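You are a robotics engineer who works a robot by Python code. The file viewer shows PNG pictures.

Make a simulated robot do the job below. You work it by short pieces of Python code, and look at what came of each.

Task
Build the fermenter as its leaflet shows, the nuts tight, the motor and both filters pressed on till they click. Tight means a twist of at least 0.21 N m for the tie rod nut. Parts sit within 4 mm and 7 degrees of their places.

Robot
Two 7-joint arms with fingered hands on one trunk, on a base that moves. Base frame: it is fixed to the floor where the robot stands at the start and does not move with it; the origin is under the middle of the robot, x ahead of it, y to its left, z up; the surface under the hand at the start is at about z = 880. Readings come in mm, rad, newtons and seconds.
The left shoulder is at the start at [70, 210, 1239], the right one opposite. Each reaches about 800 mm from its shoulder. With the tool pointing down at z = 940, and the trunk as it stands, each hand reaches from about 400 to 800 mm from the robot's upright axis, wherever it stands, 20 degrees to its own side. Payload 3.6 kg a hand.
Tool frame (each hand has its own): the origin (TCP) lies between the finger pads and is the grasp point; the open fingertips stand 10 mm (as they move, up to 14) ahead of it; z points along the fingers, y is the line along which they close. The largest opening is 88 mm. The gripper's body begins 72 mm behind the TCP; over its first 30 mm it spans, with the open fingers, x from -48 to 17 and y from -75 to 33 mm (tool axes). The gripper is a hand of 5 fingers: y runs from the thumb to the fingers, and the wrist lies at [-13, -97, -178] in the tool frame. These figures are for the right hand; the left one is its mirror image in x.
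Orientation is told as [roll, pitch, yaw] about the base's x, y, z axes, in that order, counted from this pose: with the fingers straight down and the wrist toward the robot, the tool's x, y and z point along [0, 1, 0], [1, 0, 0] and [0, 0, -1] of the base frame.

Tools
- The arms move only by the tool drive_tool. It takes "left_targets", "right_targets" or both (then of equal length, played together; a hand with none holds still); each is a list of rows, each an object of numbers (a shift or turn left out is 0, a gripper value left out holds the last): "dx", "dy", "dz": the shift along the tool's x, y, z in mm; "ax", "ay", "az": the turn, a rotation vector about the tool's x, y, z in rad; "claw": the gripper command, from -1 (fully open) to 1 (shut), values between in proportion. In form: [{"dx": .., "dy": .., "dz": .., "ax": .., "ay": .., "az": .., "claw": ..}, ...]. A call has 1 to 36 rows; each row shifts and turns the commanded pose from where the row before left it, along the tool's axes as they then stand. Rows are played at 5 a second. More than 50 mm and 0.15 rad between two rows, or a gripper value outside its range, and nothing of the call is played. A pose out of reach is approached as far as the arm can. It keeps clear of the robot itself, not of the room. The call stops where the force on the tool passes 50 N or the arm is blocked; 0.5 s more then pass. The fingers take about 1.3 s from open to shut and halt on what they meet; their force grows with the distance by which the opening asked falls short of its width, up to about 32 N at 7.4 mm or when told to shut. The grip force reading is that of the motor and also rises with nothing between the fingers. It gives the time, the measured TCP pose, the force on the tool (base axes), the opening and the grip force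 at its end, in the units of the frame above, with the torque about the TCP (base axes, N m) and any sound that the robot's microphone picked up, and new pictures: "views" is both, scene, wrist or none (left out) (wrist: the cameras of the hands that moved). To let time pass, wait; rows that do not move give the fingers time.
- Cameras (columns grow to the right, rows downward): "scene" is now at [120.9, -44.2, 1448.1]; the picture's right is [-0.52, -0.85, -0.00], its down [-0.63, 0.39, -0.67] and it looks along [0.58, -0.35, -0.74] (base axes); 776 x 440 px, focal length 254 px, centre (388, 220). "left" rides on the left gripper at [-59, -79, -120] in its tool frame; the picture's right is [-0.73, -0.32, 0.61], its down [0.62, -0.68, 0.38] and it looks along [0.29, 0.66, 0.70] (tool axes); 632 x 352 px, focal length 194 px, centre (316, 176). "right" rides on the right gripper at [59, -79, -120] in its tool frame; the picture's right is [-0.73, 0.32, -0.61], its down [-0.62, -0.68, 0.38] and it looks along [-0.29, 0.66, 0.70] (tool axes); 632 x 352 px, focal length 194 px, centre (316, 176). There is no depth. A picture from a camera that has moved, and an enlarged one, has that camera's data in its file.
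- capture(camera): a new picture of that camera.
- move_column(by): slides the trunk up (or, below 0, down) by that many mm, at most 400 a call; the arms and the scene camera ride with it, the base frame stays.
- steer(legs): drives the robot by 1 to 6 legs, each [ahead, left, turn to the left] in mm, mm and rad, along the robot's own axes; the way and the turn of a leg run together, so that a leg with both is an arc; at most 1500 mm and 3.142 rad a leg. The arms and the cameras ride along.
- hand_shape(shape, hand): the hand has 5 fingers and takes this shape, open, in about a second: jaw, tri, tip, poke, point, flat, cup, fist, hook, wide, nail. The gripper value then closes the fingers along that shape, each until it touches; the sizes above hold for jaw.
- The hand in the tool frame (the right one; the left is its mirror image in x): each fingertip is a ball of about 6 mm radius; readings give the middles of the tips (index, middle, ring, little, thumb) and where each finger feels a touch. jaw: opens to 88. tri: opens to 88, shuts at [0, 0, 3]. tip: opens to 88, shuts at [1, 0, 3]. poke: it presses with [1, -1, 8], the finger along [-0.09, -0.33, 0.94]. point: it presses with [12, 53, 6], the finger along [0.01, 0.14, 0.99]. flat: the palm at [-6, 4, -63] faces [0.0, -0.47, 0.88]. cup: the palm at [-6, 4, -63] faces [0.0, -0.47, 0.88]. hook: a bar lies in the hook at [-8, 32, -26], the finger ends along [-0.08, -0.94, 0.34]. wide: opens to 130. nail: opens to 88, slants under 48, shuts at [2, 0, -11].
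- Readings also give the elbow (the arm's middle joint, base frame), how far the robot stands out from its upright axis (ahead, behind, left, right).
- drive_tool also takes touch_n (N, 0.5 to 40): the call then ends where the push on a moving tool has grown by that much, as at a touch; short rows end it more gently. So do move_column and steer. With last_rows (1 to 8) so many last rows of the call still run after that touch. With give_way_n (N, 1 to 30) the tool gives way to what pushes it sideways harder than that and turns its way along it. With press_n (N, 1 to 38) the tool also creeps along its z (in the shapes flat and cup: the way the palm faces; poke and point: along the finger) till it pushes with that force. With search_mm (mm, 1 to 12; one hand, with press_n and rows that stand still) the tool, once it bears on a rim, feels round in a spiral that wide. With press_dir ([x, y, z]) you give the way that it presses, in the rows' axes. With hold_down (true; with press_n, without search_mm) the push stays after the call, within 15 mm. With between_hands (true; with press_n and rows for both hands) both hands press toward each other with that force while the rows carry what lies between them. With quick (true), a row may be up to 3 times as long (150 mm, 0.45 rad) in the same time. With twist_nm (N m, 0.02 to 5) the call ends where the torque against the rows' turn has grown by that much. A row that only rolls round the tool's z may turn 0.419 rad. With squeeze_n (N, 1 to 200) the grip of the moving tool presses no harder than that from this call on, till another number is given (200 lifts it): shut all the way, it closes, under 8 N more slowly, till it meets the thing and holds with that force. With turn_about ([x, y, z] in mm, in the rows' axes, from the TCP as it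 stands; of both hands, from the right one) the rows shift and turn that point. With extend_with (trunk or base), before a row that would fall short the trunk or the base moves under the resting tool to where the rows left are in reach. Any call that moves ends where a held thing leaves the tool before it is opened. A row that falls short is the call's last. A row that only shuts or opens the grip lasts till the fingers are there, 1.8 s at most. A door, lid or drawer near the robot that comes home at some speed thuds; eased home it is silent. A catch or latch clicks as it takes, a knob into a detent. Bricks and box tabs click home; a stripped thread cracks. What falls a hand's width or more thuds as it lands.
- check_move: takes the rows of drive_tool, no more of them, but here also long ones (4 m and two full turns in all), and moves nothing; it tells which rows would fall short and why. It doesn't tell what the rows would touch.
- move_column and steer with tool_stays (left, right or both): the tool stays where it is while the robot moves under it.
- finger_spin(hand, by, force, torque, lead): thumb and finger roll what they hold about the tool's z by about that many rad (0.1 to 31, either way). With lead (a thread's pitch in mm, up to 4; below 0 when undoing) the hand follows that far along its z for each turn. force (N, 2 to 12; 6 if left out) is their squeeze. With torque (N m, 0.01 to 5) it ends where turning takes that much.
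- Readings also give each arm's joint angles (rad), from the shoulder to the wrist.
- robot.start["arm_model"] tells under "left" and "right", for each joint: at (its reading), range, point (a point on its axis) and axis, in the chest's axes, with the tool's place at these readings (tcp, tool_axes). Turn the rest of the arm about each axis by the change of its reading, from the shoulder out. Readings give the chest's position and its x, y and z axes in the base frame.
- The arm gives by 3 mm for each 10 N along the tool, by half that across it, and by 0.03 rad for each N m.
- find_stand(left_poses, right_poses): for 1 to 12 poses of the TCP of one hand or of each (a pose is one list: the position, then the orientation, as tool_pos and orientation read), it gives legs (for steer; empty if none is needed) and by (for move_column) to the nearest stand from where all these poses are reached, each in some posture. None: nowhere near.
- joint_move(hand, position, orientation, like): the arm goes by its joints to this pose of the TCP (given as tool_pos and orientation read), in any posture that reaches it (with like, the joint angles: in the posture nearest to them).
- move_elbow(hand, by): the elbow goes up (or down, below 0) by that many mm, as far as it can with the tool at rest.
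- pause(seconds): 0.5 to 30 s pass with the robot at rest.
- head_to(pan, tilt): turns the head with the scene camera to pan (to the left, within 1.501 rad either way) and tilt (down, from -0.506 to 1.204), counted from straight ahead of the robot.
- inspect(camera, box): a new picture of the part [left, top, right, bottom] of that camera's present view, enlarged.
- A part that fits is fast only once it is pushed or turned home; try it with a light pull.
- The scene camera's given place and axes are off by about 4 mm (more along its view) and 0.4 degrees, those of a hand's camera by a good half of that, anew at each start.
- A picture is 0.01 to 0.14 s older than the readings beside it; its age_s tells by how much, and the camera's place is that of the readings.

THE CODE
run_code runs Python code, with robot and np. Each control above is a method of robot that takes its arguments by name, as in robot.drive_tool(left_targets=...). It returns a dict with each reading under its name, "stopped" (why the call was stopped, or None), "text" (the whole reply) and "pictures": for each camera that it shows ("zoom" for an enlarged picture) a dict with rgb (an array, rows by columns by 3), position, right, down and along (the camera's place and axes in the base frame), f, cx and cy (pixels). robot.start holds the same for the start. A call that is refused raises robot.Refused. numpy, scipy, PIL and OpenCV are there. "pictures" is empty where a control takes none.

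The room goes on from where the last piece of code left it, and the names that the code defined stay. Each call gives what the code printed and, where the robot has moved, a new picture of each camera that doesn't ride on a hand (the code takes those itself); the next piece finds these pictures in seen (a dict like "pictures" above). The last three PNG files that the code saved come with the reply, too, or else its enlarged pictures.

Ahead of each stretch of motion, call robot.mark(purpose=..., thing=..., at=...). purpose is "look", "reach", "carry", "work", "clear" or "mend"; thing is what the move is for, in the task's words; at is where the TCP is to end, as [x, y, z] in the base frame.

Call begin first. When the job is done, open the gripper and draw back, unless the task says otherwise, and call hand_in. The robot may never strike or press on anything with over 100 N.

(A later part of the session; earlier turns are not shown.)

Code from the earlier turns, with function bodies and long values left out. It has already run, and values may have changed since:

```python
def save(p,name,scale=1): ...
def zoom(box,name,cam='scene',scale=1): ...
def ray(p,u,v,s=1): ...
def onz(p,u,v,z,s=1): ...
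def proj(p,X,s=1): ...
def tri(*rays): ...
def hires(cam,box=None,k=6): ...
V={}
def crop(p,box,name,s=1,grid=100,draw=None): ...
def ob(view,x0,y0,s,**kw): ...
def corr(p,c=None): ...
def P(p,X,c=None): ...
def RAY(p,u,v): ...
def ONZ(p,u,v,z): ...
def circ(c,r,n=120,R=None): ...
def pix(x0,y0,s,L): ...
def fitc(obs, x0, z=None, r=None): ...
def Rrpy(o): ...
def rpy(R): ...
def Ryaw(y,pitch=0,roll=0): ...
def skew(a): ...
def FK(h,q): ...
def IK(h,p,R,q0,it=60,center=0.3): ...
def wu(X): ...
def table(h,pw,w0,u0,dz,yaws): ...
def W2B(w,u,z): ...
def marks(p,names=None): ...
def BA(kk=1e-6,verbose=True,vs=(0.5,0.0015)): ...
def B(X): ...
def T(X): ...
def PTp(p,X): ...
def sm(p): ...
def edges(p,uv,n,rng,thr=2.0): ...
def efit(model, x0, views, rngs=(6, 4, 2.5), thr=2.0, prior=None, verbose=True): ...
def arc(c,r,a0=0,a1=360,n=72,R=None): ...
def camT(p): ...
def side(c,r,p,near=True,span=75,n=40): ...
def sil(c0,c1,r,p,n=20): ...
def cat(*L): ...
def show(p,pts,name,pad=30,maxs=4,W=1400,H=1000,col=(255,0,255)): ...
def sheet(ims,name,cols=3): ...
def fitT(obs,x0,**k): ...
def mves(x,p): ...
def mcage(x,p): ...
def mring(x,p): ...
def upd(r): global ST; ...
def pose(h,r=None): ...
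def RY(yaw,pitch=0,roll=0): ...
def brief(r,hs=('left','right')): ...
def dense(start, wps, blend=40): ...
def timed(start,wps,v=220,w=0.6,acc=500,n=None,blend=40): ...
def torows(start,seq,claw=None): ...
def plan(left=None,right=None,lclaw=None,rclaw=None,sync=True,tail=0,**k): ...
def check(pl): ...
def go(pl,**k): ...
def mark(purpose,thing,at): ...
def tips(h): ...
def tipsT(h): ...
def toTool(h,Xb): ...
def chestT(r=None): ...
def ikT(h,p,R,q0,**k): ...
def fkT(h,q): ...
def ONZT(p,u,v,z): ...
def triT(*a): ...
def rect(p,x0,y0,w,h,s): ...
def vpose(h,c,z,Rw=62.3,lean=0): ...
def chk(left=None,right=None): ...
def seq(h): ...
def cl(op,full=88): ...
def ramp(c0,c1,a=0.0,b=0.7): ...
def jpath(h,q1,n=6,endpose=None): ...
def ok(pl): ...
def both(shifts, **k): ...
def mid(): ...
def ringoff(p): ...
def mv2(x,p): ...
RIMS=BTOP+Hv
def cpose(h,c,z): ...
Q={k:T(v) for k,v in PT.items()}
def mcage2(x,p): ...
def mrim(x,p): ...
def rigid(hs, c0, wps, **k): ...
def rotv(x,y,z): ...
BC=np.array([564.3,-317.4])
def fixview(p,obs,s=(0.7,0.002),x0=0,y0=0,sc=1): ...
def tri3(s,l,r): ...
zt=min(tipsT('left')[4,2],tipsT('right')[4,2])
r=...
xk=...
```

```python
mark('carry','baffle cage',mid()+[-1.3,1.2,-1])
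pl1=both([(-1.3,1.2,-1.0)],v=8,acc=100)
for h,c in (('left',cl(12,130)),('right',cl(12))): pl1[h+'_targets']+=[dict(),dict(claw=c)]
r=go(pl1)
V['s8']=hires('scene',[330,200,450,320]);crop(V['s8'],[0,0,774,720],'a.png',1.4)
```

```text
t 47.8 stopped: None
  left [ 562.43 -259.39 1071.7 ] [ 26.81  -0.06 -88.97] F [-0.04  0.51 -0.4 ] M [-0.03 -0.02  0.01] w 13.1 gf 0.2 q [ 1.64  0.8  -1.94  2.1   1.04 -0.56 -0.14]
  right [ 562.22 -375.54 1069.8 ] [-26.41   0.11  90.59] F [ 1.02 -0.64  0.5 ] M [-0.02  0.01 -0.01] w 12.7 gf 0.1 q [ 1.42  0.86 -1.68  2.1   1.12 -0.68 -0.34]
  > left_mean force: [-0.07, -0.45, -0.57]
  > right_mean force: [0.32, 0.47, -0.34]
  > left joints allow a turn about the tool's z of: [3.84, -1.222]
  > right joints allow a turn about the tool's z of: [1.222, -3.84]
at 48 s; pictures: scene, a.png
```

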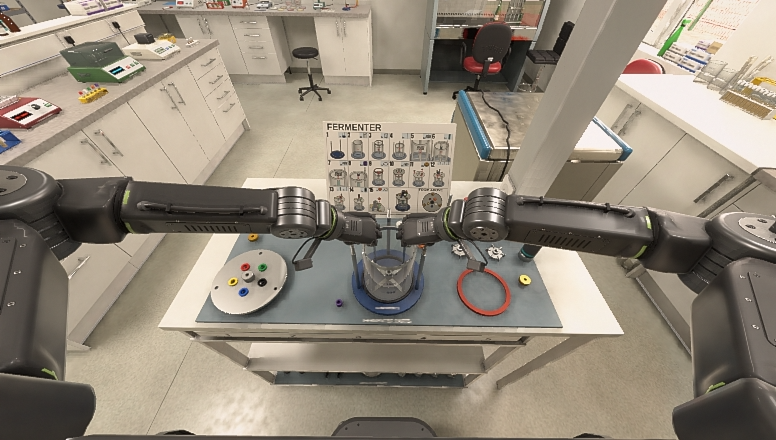

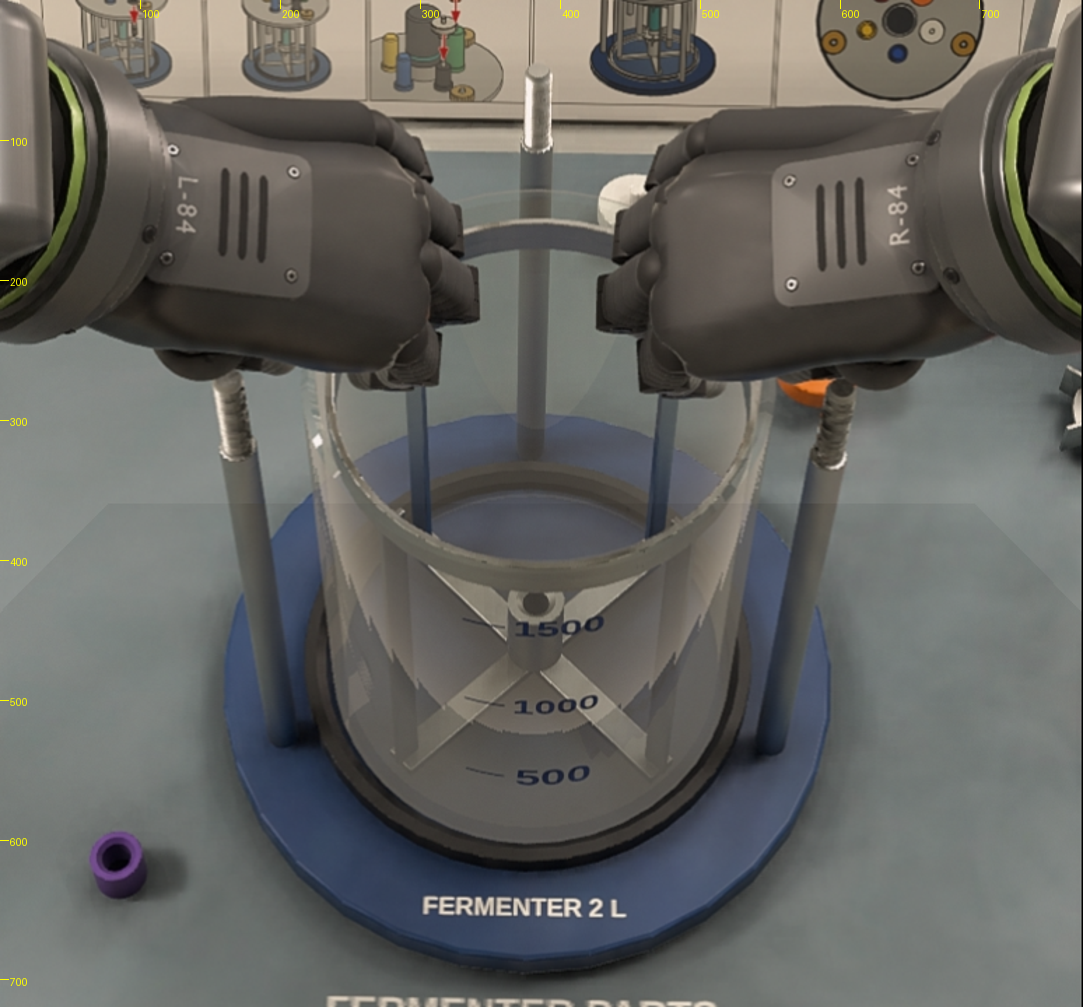

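```python
fixview('s8',dict(rodA=(228,379),rodB=(538,72),rodC=(842,387),purple=(115,856)),sc=1.4)
xk=efit(mcage2,[*BC,1056,0,0],['s8'],rngs=(6,4,2),prior=[10,10,10,.002,.002])
MAT=885.9
def cyl(name,views,r0,z0,z1,zt=None,rt=None):
    q=Q[name]
    def m(x,p): return sil([x[0],x[1],z0],[x[0],x[1],z1],x[2],p,12)
    print(name,end='');return efit(m,[q[0],q[1],r0],views,rngs=(5,3,2))
S4=['s0','s1','l1','r1']
xs=cyl('shaft',S4,4,945,1050)
for n,z0,z1 in (('tR',940,990),('tY',940,975),('tB',940,985),('tK',940,1005)): cyl(n,S4,5.5,z0,z1)
def head(name,r0,zb,zt,views=S4):
    q=Q[name]
    def m(x,p): return cat(sil([x[0],x[1],x[3]+2],[x[0],x[1],x[4]-3],x[2],p,10),side(np.array([x[0],x[1],x[3]]),x[2],p,True,60,14),side(np.array([x[0],x[1],x[4]]),x[2],p,False,60,14))
    print(name,end='');x=efit(m,[q[0],q[1],r0,zb,zt],views,rngs=(8,5,3,2));return x,m
H={};ims=[]
for n,r0,zb,zt,vs in (('tR',9,1000,1045,S4),('tY',9,985,1025,S4),('tB',9,995,1035,S4),('tK',9,1020,1046,['s1','l1','r1']),('tG',11,932,980,['s1','l1','r1']),('motor',21,MAT,973,['s0','s1','l1','r1','r0']),('teal',7,MAT,931.5,['s0','s1','l0','r0']),('purple',7.5,MAT,901,['s0','s1','l0','r0','r2','l2']),('nutR',14,892,903,['s0','s1','l1','r1','r0']),('nutL',14,892,903,['s0','s1','l0','r0']),('orange',15,897,906,S4),('white',15,897,906,S4)):
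    x,m=head(n,r0,zb,zt,vs);H[n]=x
    ims.append(show(V[vs[0]],m(x,V[vs[0]])[0],None,pad=22,W=380,H=380,maxs=5))
sheet(ims,'a.png',4)
for k in Q: print(k,Q[k],end='; ')
```

```text
fix scene before 1.8 after 1.1 [ 0.07  0.09 -0.1 ] [-0.04 -0.03 -0.01]
  n 117 inl 0.89 med 0.31 [ 569.18 -318.44 1048.01   -0.     -0.02]
shaft  n 96 inl 0.99 med 0.19 [ 734.82 -487.67    3.94]
tR  n 93 inl 0.97 med 0.25 [ 734.86 -535.71    4.93]
tY  n 95 inl 0.98 med 0.24 [ 735.   -583.84    4.92]
tB  n 94 inl 0.94 med 0.24 [ 735.23 -632.02    4.88]
tK  n 89 inl 1.00 med 0.22 [ 735.34 -680.21    4.6 ]
tR  n 166 inl 0.95 med 0.26 [ 734.67 -535.69    8.8  1001.8  1045.57]
tY  n 192 inl 1.00 med 0.23 [ 734.81 -583.82    8.81  987.41 1025.38]
tB  n 192 inl 0.99 med 0.26 [ 735.01 -631.93    8.81  997.2  1035.25]
tK  n 140 inl 0.99 med 0.25 [ 735.29 -680.16    8.88 1022.08 1046.44]
tG  n 142 inl 0.99 med 0.26 [ 735.38 -728.3    10.88  931.75  980.41]
motor  n 227 inl 0.93 med 0.27 [ 654.35 -734.38   20.91  886.49  973.89]
teal  n 192 inl 0.98 med 0.24 [744.57 -36.72   7.85 887.04 931.66]
purple  n 272 inl 0.90 med 0.25 [ 494.56 -191.55    7.76  886.74  901.11]
nutR  n 214 inl 0.93 med 0.27 [ 567.51 -698.77   13.8   892.55  902.88]
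nutL  n 192 inl 1.00 med 0.25 [702.65 107.31  14.67 893.75 902.02]
orange  n 192 inl 0.98 med 0.12 [ 684.7  -422.45   14.8   898.1   906.72]
white  n 191 inl 1.00 med 0.20 [ 759.63 -357.24   14.89  898.38  906.8 ]
h1 [637.05  58.47 907.57]; h2 [525.54 -20.06 907.62]; h3 [525.42 136.48 907.53]; hub [553.88  58.25 927.43]; imp1 [ 668.93 -535.83  906.33]; imp2 [ 659.56 -641.76  906.24]; matBL [804.14 163.41 885.8 ]; matBR [ 803.58 -757.52  885.78]; matFL [444.65 162.95 885.88]; matFR [ 445.78 -757.67  885.7 ]; motor [ 654.46 -735.13  975.56]; nutL [702.39 107.24 903.32]; nutM [ 733.05 -431.12  903.33]; nutR [ 567.35 -698.29  903.23]; orange [ 684.45 -422.22  914.89]; pB [512.9   58.1  912.78]; pG [587.11  34.03 912.95]; pK [541.2   19.08 912.92]; pR [587.02  82.16 912.87]; pY [541.12  97.22 912.81]; pin1 [744.   118.24 894.38]; pin2 [744.11  33.46 894.29]; pin3 [744.16 -91.58 894.47]; purple [ 494.46 -191.46  901.17]; rackBL [ 752.46 -467.74  931.84]; rackFL [ 716.42 -467.84  931.9 ]; rackFR [ 716.95 -747.04  931.92]; rackFRb [ 718.5  -749.3   885.82]; rkB [ 734.86 -631.54  931.97]; rkK [ 734.91 -679.81  932.  ]; rkR [ 734.9  -535.69  931.88]; rkS [ 734.9  -487.66  931.97]; rkY [ 734.86 -583.6   931.91]; rodA [ 535.83 -239.31 1093.05]; rodB [ 647.21 -317.19 1093.23]; rodC [ 536.05 -395.39 1092.86]; shaft [ 735.06 -487.44 1062.59]; socket [ 738.06 -137.26  921.62]; tB [ 735.2  -632.11 1036.12]; tG [ 736.25 -729.25  988.19]; tK [ 735.61 -680.66 1054.55]; tR [ 735.21 -535.97 1045.86]; tY [ 735.19 -583.96 1026.08]; teal [744.7  -36.82 931.98]; white [ 759.61 -357.35  914.67];
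at 48 s; pictures: a.png
```

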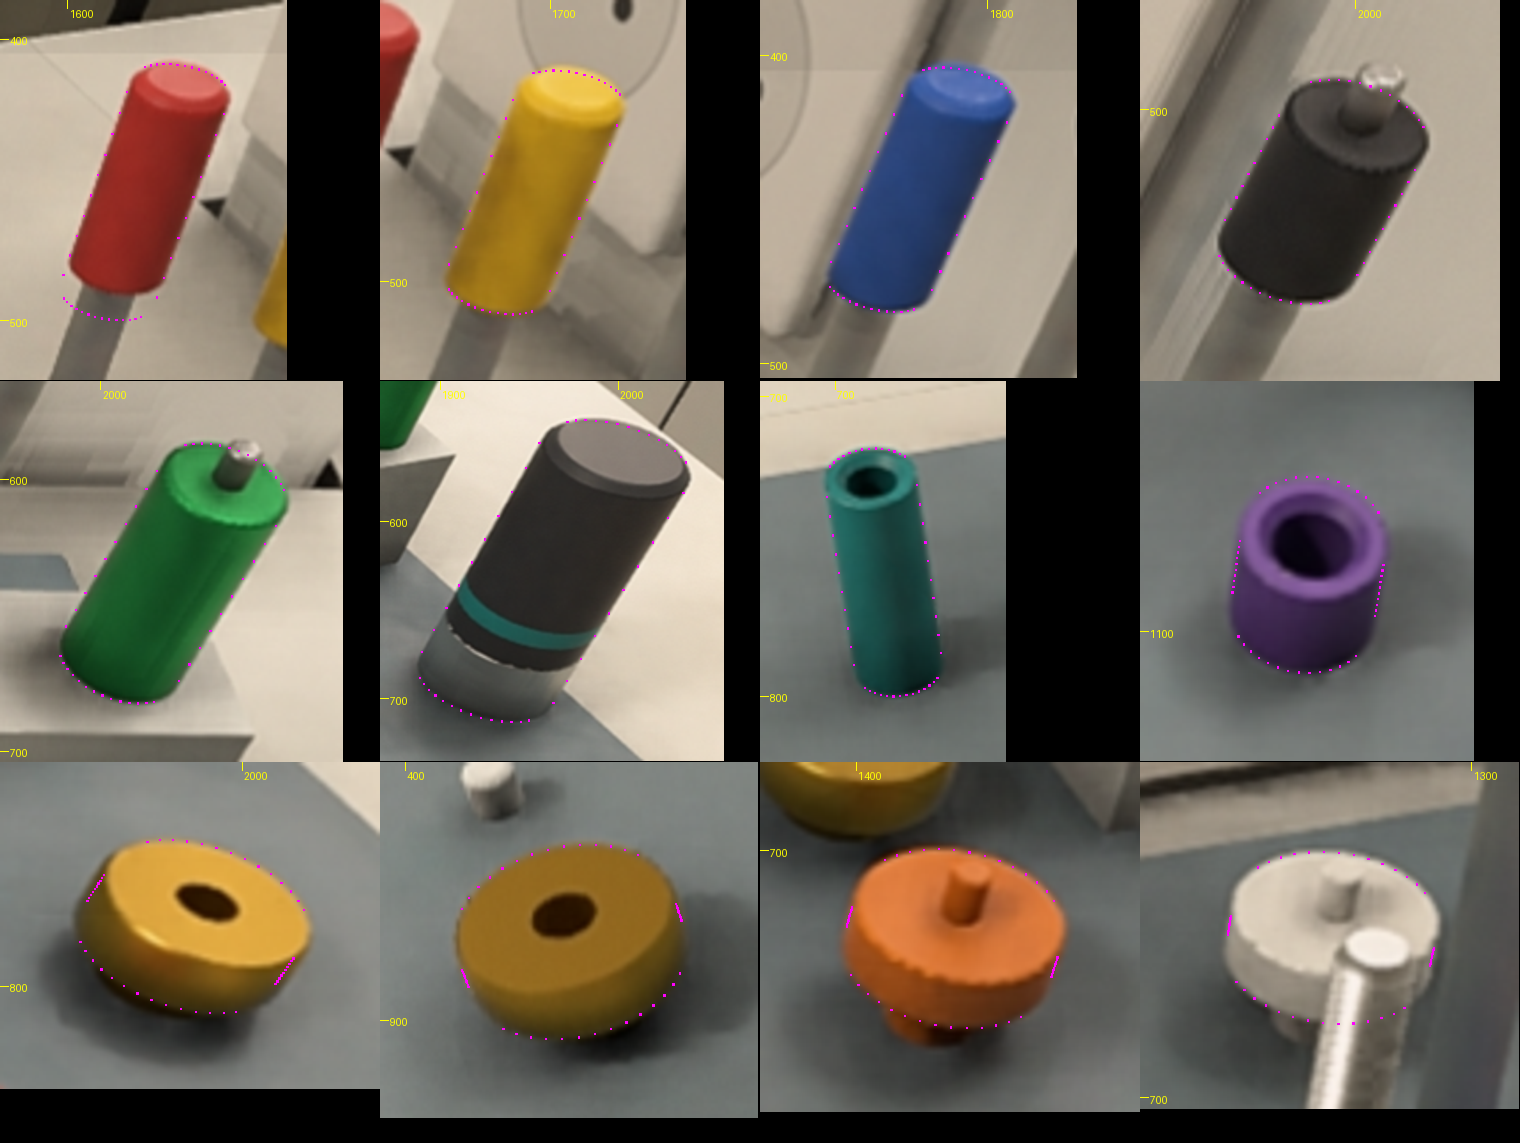

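```python
ims=[];IM={}
for v in ('s1','l1','r1','l7','s0','l2'):
    c=PTp(V[v],Q['imp1']-[0,0,9]);h=100 if v=='l1' else 65;IM[v]=(int(c[0]-h),int(c[1]-h),250/h)
    ims.append(crop(V[v],[IM[v][0],IM[v][1],IM[v][0]+2*h,IM[v][1]+2*h],None,250/h,grid=0))
sheet(ims,'a.png',3);print(IM)
```

```text
{'s1': (1580, 738, 3.8461538461538463), 'l1': (1101, 626, 2.5), 'r1': (1134, 802, 3.8461538461538463), 'l7': (387, 150, 3.8461538461538463), 's0': (1553, 649, 3.8461538461538463), 'l2': (101, 470, 3.8461538461538463)}
at 48 s; pictures: a.png
```

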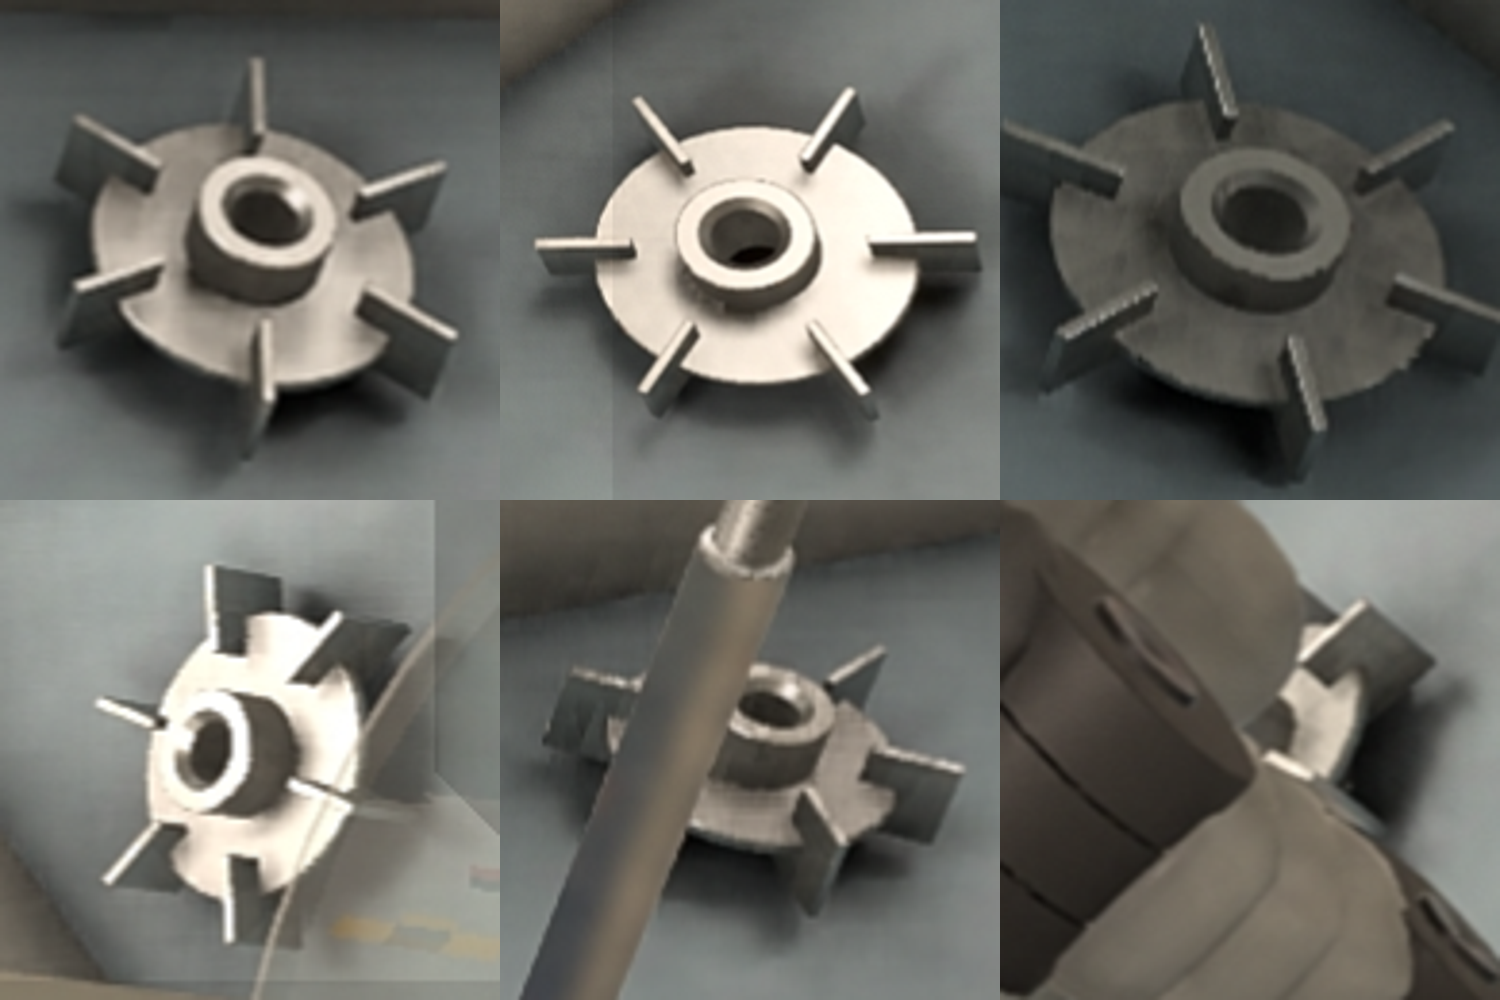

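```python
def mimp(x,p):
    # x: w,u,hub top,hub r,disc z,disc r,blade top,blade r0,blade r1,angle
    L=[arc([x[0],x[1],x[2]],x[3],n=24),side(np.array([x[0],x[1],x[4]]),x[3],p,True,60,10)]
    for k in range(6): L.append(arc([x[0],x[1],x[4]],x[5],x[9]+60*k+18,x[9]+60*k+42,4))
    return cat(*L)
def pv(v,k,u,w): x0,y0,s=IM[v];return (v,x0+(u-500*(k%3))/s,y0+(w-500*(k//3))/s)
c=Q['imp1']
for a in ([pv('s1',0,257,59),pv('l1',1,637,100),pv('r1',2,1449,125)],[pv('s1',0,455,334),pv('l1',1,975,238),pv('r1',2,1319,429)],[pv('s1',0,365,290),pv('l1',1,868,241),pv('r1',2,1295,339)],[pv('s1',0,444,399),pv('r1',2,1300,477)],[pv('s1',0,77,287),pv('l1',1,645,390)]):
    X,e=triT(*a);d=X-c;print(X[2],np.hypot(*d[:2]),np.degrees(np.arctan2(d[1],d[0])),e)
xi1=efit(mimp,[*c,9,897,21,902,14,28,0],['s1','l1','r1'],rngs=(4,3,2),prior=[5]*6+[.01]*4)
xi2=efit(mimp,[*Q['imp2'],9,897,21,902,14,28,25],['s1','l1','r1','s0','r0'],rngs=(4,3,2),prior=[5]*6+[.01]*4)
for u,v in pix(780,50,1.15,[(847,507),(947,556),(927,640),(806,670),(714,622),(734,540)]):
    d=ONZT(V['l1'],u,v,902)-Q['imp2'];print('imp2',np.hypot(*d[:2]),np.degrees(np.arctan2(d[1],d[0])))
for u,w in ((637,100),(851,90),(975,238),(867,393),(645,390),(537,245)):
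    _,a,b=pv('l1',1,u,w);d=ONZT(V['l1'],a,b,902)-Q['imp1'];print('imp1',np.hypot(*d[:2]),np.degrees(np.arctan2(d[1],d[0])))
# the post behind the rack
print('post',ONZT(V['s1'],1100+1235/1.25,400+255/1.25,883),ONZT(V['s1'],1100+1020/1.25,400+252/1.25,883),ONZT(V['l1'],780+622/1.15,50+187/1.15,883),ONZT(V['l1'],780+424/1.15,50+84/1.15,883))
```

```text
903.5472886127685 27.68764916753526 -8.465275012954915 [0.18 0.27 0.16]
904.1572913573071 27.960117841583195 -128.98343073623872 [0.27 0.26 0.21]
902.3981915701847 15.092874260563718 -127.7764983758074 [0.13 0.33 0.27]
893.0548025402331 29.49963888820195 -130.16932437797837 [0.65 0.65]
903.7371748498812 27.95896847961837 112.11306544512075 [0.15 0.15]
  n 171 inl 0.99 med 0.23 [ 668.87 -535.79  906.43    8.76  897.3    20.89  902.     14.     28.      0.  ]
  n 269 inl 0.94 med 0.27 [ 659.41 -641.82  906.63    8.71  897.56   20.9   902.     14.     28.     25.  ]
imp2 28.252989636535805 -52.8122927639637
imp2 27.843819067044592 -112.46692714425835
imp2 27.53409946207238 -172.02698859554428
imp2 27.45185652877485 127.33348734045211
imp2 28.126402650423802 69.38803538114607
imp2 28.086724901838306 6.95058220897237
imp1 28.118291056866763 -8.321271123746852
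imp1 28.12242235303607 -67.67256644770572
imp1 27.817438722982796 -127.999235659152
imp1 27.61808481832476 171.97464527399754
imp1 27.519826134985294 111.42469493884906
imp1 28.033834186218314 51.398364320772956
post [ 827.45 -825.84  883.  ] [ 827.28 -725.11  883.  ] [ 828.92 -724.2   883.  ] [ 929.69 -723.7   883.  ]
at 48 s; pictures: none, as the robot has not moved
```

```python
def at(h,point,R,tool=(0,0,0)):
    # the pose that puts this point of the tool frame at that place
    return (np.array(point,float)-R@np.array(tool,float),R)
SH=np.array([734.85,-487.6]);TE=np.array([744.6,-36.8])
gR=lambda z: at('right',[*SH,z],RY(25),(-1.7,0,0))
gL=lambda z: at('left',[*TE,z],RY(-20),(1.7,0,0))
pL,pR=pose('left'),pose('right')
pl1=plan(left=[(pL[0]+[0,0,65],pL[1],25),(np.array([690,-90,1110]),None,80),(*gL(1000),30),gL(955)],
         right=[(pR[0]+[0,0,65],pR[1],25),(*gR(1140),35),gR(1085)],
         lclaw=ramp(cl(12,130),cl(38,130),.3,.8),rclaw=ramp(cl(12),cl(30),.3,.8),v=220)
if ok(pl1):
    mark('reach','stirrer shaft',gR(1085)[0]);r=go(pl1);print(gL(955)[0],gR(1085)[0])
    V['s9']=hires('scene',[325,200,455,320]);crop(V['s9'],[0,0,780,720],'a.png',1.4)
    V['l9']=hires('left',[270,130,410,290]);V['r9']=hires('right',[222,130,362,290])
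    sheet([crop(V[v],[0,0,840,960],None,0.9,draw=marks(V[v])) for v in ('l9','r9')],'b.png',2)
```

```text
t 51.6 stopped: None
  left [745.57 -37.44 954.6 ] [ -0.17   0.   -20.05] F [ 0.01 -0.41 -1.5 ] M [-0.01  0.01  0.04] w 37.5 gf 0.0 q [ 1.36  0.69 -1.88  1.05  1.65 -0.45  0.01]
  right [ 733.78 -483.04 1084.7 ] [-0.    0.11 25.27] F [ 0.48  0.14 -0.5 ] M [-0.   -0.02 -0.01] w 28.8 gf 0.2 q [ 1.45  0.71 -1.56  1.41  1.28 -0.86  0.35]
  > left joints allow a turn about the tool's z of: [0.0, 0.0]
  > right joints allow a turn about the tool's z of: [1.745, -1.047]
[744.02 -38.4  955.  ] [ 734.13 -486.06 1085.  ]
at 52 s; pictures: scene, a.png, b.png
```

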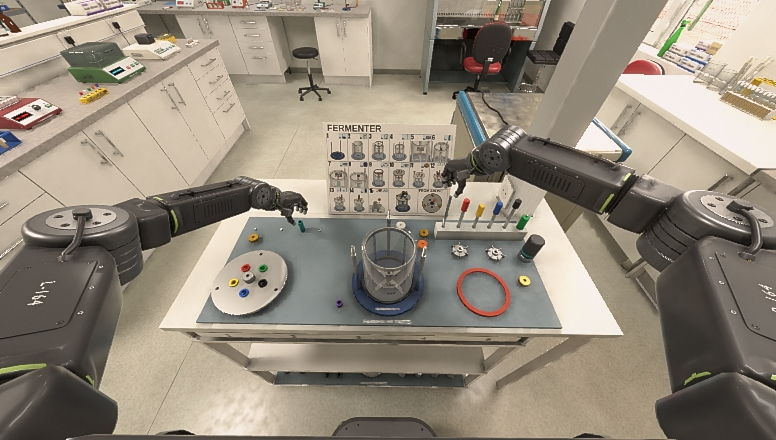

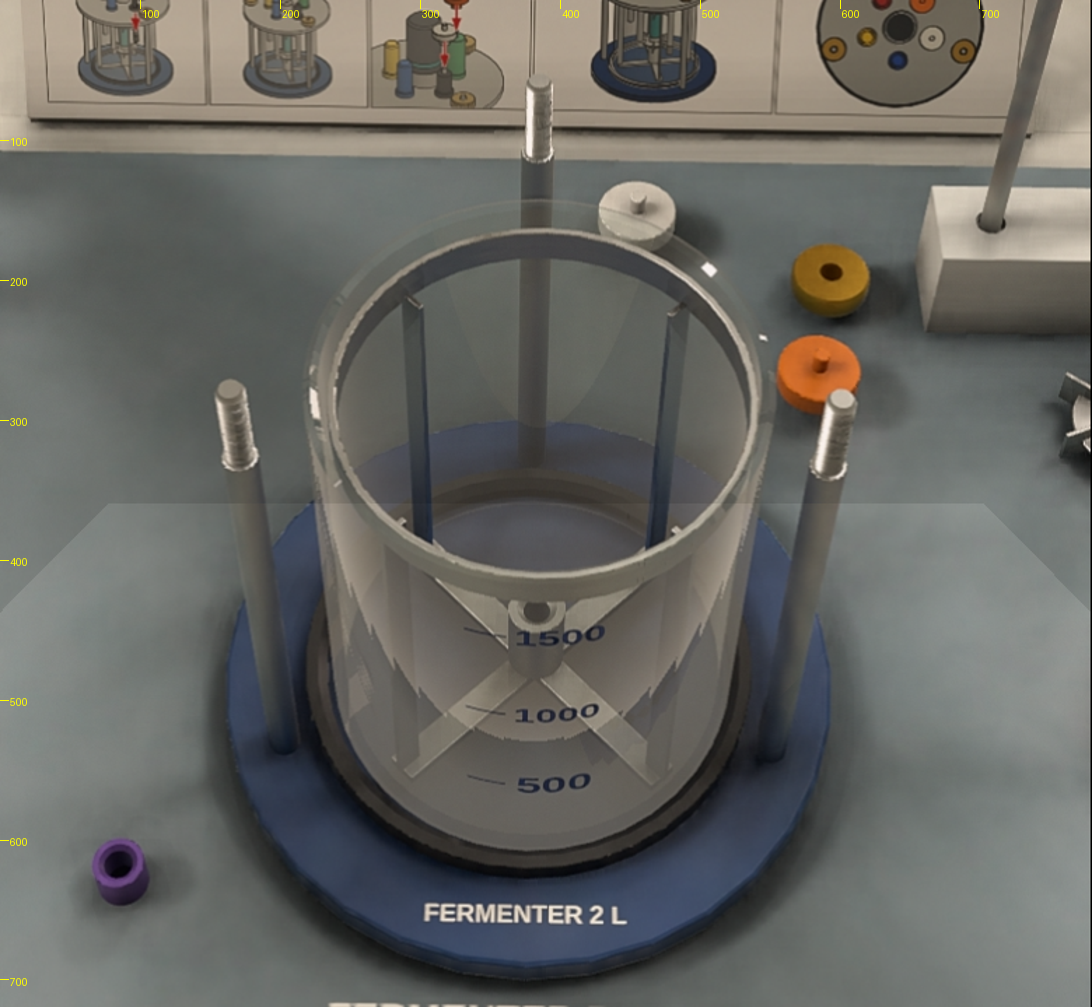

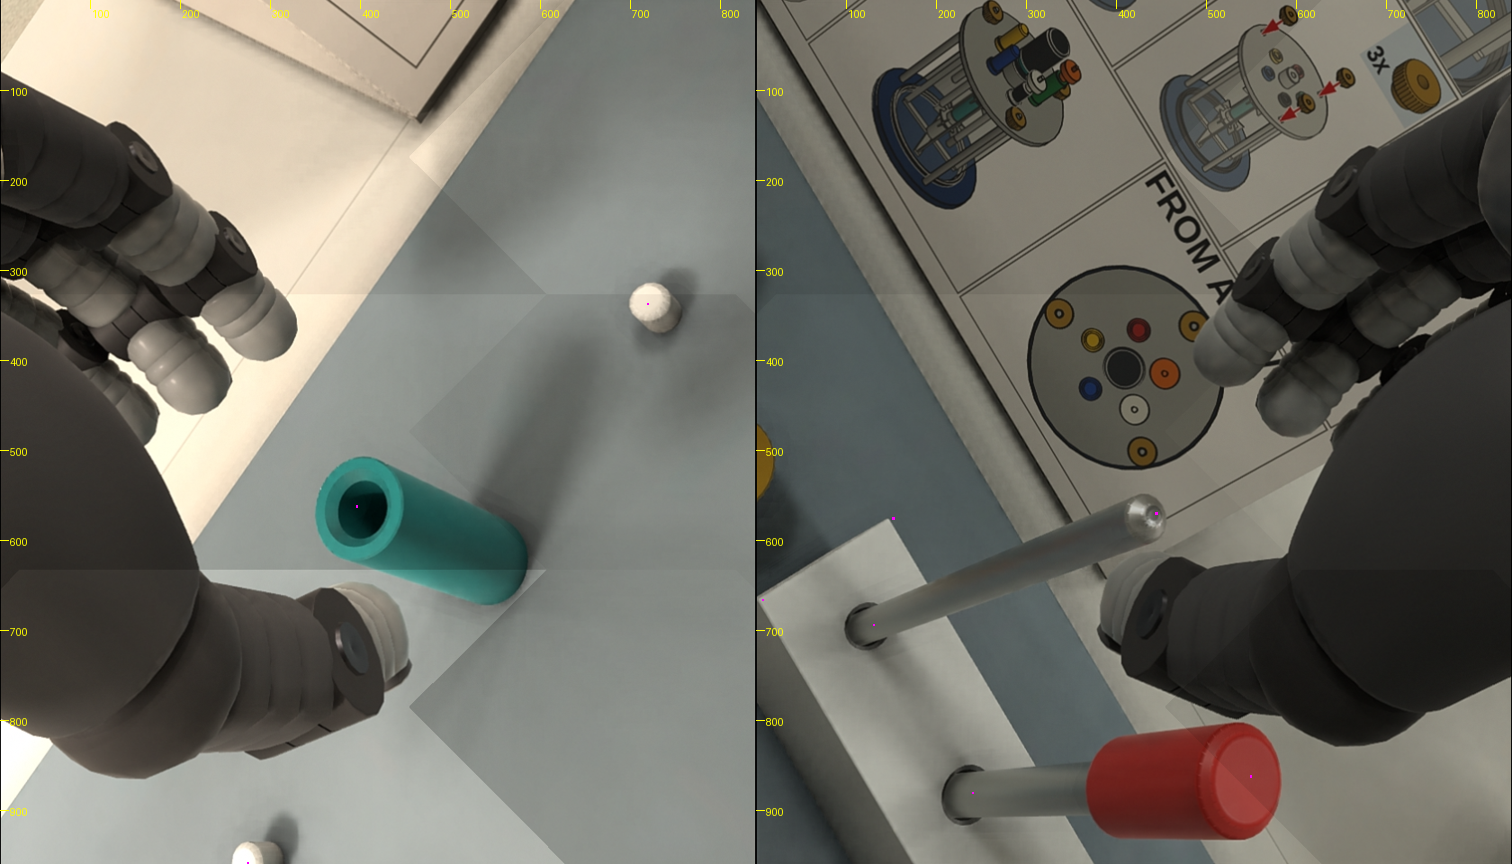

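```python
fixview('s9',dict(rodA=(230,387),rodB=(540,82),rodC=(842,398),purple=(118,864),nutM=(831,272)),sc=1.4)
xk=efit(mcage2,[565,-318.4,1052,0,0],['s9'],rngs=(6,4,2),prior=[10,10,10,.0005,.0005])
for z in (936,938,940): print(ONZT(V['s9'],537/1.4,607/1.4,z))
gR=lambda z: at('right',[*SH,z],RY(25),(-1.7,1.2,0))
gL=lambda z: at('left',[*TE,z],RY(-20),(1.7,0.8,0))
mark('reach','stirrer shaft',gR(1052)[0])
r=go(plan(left=[gL(923)],right=[gR(1052)],v=70));print(gL(923)[0],gR(1052)[0])
if np.linalg.norm(pose('left')[0]-gL(923)[0])<2.5 and np.linalg.norm(pose('right')[0]-gR(1052)[0])<2.5:
    r=go(dict(left_targets=[dict(claw=1)],right_targets=[dict(claw=1)]),squeeze_n=10)
    print(tips('left'));print(tips('right'))
V['l9']=hires('left',[270,130,410,290],k=4);V['r9']=hires('right',[222,130,362,290],k=4)
sheet([crop(V[v],[0,0,632,640],None,1.2,draw=marks(V[v])) for v in ('l9','r9')],'b.png',2)
```

```text
fix scene before 1.7 after 1.5 [-0.04  0.16 -0.38] [-0.04 -0.03  0.  ]
  n 134 inl 0.99 med 0.23 [ 564.88 -319.49 1052.52   -0.      0.01]
[ 566.13 -319.55  936.  ]
[ 564.96 -319.53  938.  ]
[ 563.79 -319.52  940.  ]
t 53.6 stopped: None
  left [743.45 -38.78 923.2 ] [  0.17   0.23 -20.05] F [-0.84 -0.34  0.  ] M [0.02 0.02 0.02] w 37.5 gf 0.0 q [ 1.32  0.65 -1.92  0.99  1.7  -0.4  -0.03]
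  right [ 733.34 -488.05 1055.2 ] [-0.17 -0.11 24.87] F [0.71 0.41 0.5 ] M [ 0.02  0.01 -0.01] w 28.8 gf 0.0 q [ 1.43  0.71 -1.62  1.4   1.26 -0.79  0.37]
  > left joints allow a turn about the tool's z of: [0.0, 0.0]
  > right joints allow a turn about the tool's z of: [1.92, -1.047]
[743.27 -38.12 923.  ] [ 733.04 -486.57 1052.  ]
at 54 s; pictures: scene, b.png
```

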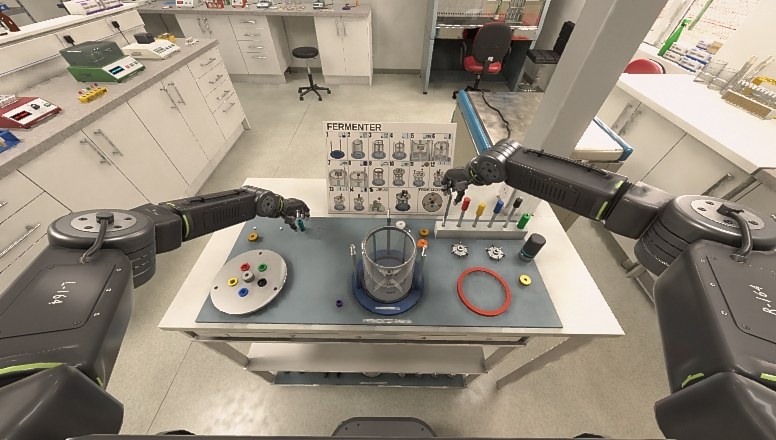

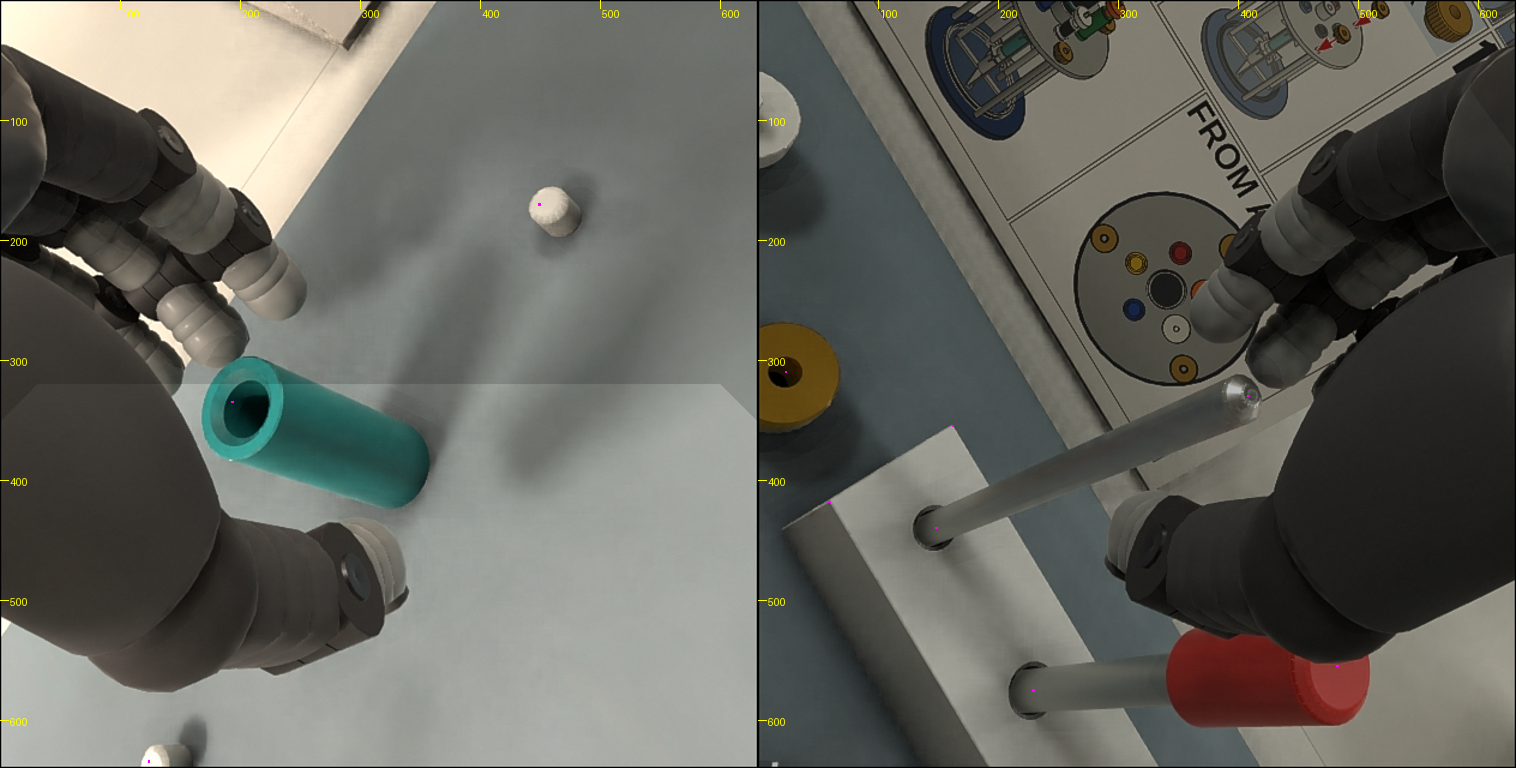

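```python
def shiftrow(h,d,**k):
    v=pose(h)[1].T@np.array(d,float);return dict(dx=float(v[0]),dy=float(v[1]),dz=float(v[2]),**k)
def loc(p,q,r,zb,zt,top=True,rngs=(12,7,4,2),pz=0.7):
    # place of an upright cylinder as this picture shows it (shift from q)
    def m(x,p):
        c=np.array([q[0]+x[0],q[1]+x[1]])
        return cat(sil([*c,zb+1+x[2]],[*c,zt-2+x[2]],r,p,14),side(np.array([*c,zb+x[2]]),r,p,True,60,12),side(np.array([*c,zt+x[2]]),r,p,False,70,14))
    return efit(m,[0,0,0],[p],rngs=rngs,prior=[3,3,pz/3]),m
dl,m=loc(V['l9'],TE,7.9,MAT+0.8,931.8)
dR=gR(1052.5)[0]-pose('right')[0];dL=gL(923)[0]+dl-pose('left')[0];print(dL,dR)
r=go(dict(left_targets=[shiftrow('left',dL*0.8),dict(claw=1)],right_targets=[shiftrow('right',dR*0.8),dict(claw=1)]),squeeze_n=10)
print(tips('left'));print(tips('right'))
V['l9']=hires('left',[270,130,410,290],k=4);V['r9']=hires('right',[222,130,362,290],k=4)
sheet([crop(V[v],[0,0,632,640],None,1.2,draw=marks(V[v])) for v in ('l9','r9')],'b.png',2)
```

```text
n 54 inl 1.00 med 0.13 [-1.53 -0.36 -0.11]
[-1.72  0.29 -0.31] [-0.3   1.48 -2.7 ]
t 56.0 stopped: None
  left [742.37 -39.71 922.1 ] [  0.17   0.11 -20.05] F [ 0.84 -0.38 -0.1 ] M [-0.02  0.   -0.03] w 5.6 gf 6.8 q [ 1.33  0.66 -1.93  1.    1.69 -0.39 -0.01]
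  right [ 733.71 -487.53 1051.5 ] [-0.17 -0.11 24.87] F [-0.99 -0.18 -0.5 ] M [-0.02 -0.04  0.01] w 0.0 gf 7.1 q [ 1.42  0.71 -1.62  1.39  1.25 -0.78  0.38]
  > left_touch: [[-1.3, -0.2, 2.7], [8.6, 6.1, 4.1], -, -, [1.2, -7.9, 2.1]]
  > right_touch: [-, [-6.4, 3.8, 3.1], -, -, [0.0, -3.4, 1.4]]
  > left joints allow a turn about the tool's z of: [0.0, 0.0]
  > right joints allow a turn about the tool's z of: [1.92, -1.047]
[[ -5.3   2.5   1.4]
 [  9.9   8.4   3.5]
 [ 22.7   0.2  -0.9]
 [ 36.5   2.6 -10. ]
 [  0.  -11.    2.1]]
[[  4.7  -0.1   1.5]
 [ -8.8   6.7   2.7]
 [-22.8  -1.4   0. ]
 [-35.   -0.2 -10.3]
 [  1.3  -7.    2.4]]
at 56 s; pictures: scene, b.png
```

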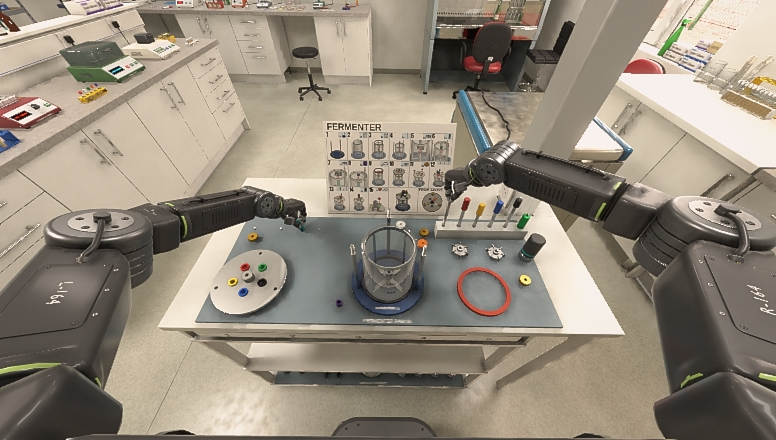

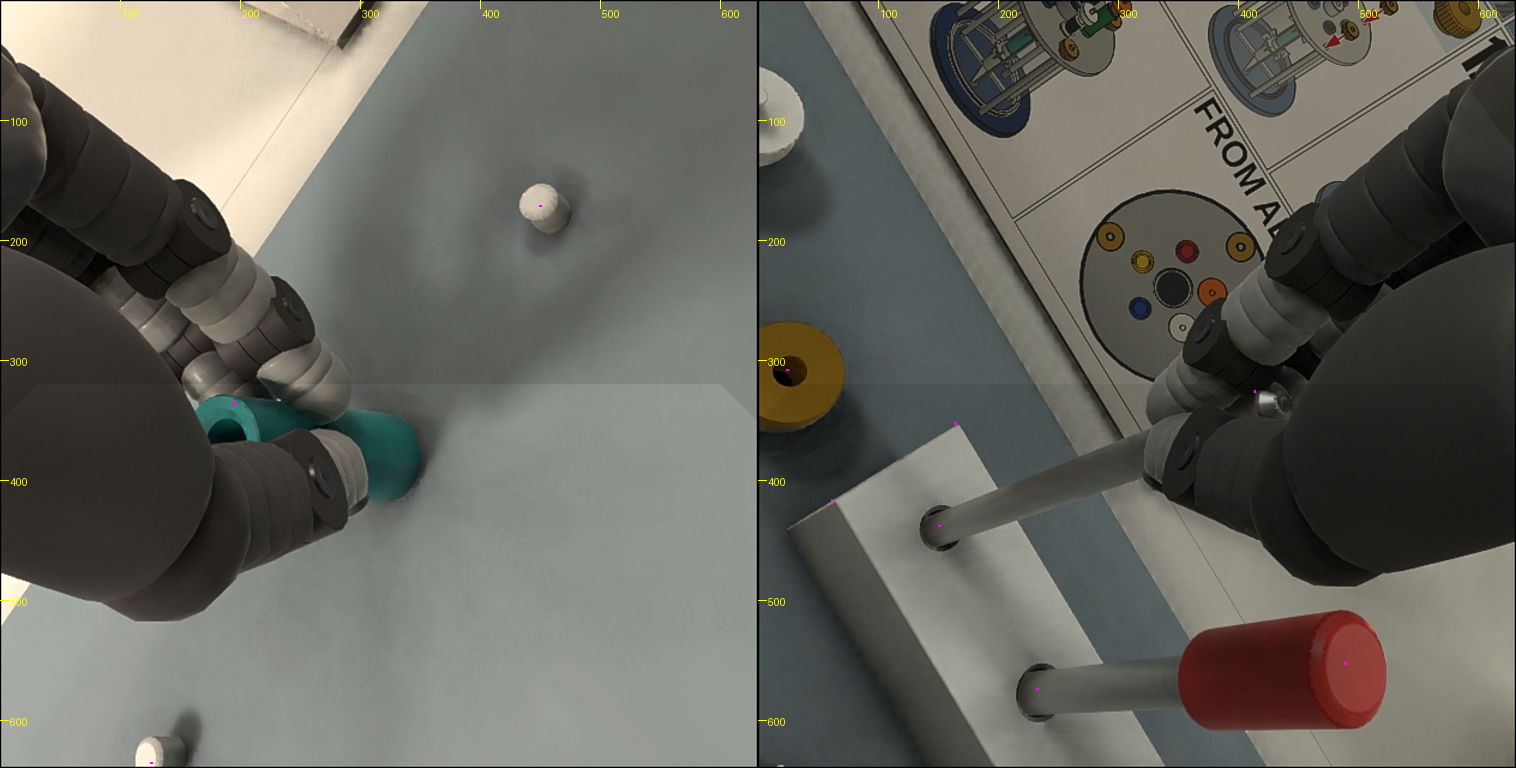

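```python
SO=np.array([564.9,-319.5,938.2])
pL,pR=pose('left'),pose('right');G0=pR[0].copy()
offR=np.r_[SH,0]-pR[0]*[1,1,0]
WL=(np.array([632,-150,1050.]),RY(-72))
pl1=plan(left=[(pL[0]+[0,0,45],pL[1],25),(np.array([690,-85,1030]),None,60),WL],
         right=[(pR[0]+[0,0,60],pR[1],20),(pR[0]+[-25,25,205],None,60),(np.r_[SO[:2],1252]-offR,pR[1],22),(np.r_[SO[:2],1195]-offR,pR[1])],v=200,acc=400)
if ok(pl1):
    mark('carry','stirrer shaft',np.r_[SO[:2],1195]-offR);r=go(pl1)
    V['s10']=hires('scene',[295,150,445,300]);crop(V['s10'],[0,0,900,900],'a.png',1.2)
    V['l10']=hires('left',[260,20,420,290],k=5);V['r10']=hires('right',[190,130,350,300],k=5)
    crop(V['l10'],[0,0,800,1350],'b.png',0.9,draw=marks(V['l10']));crop(V['r10'],[0,0,800,850],'c.png',1.3,draw=marks(V['r10']))
```

```text
t 58.9 stopped: stopped in row 13 (left hand): the held thing left the tool; the commanded pose is now the measured one
  left [ 651.32 -126.35 1043.6 ] [  0.06   0.06 -62.39] F [ 0.33 -0.43  0.6 ] M [-0.01  0.04 -0.01] w 0.2 gf 9.3 q [ 1.49  0.87 -1.77  1.52  1.91 -0.75 -0.65]
  right [ 584.17 -341.06 1251.8 ] [-0.17 -0.23 24.7 ] F [ 0.16  0.15 -1.2 ] M [-0.01 -0.   -0.04] w 0.0 gf 9.9 q [ 1.95  0.6  -1.66  1.98  1.35 -1.21  1.04]
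  > right_touch: [-, [-6.6, 3.5, 2.3], -, -, [0.4, -2.9, 1.5]]
  > left joints allow a turn about the tool's z of: [0.873, -0.349]
  > right joints allow a turn about the tool's z of: [1.745, -1.745]
  > heard: thud
  > stopped in row 13 (left hand): the held thing left the tool; the commanded pose is now the measured one
at 59 s; pictures: scene, a.png, b.png, c.png
```

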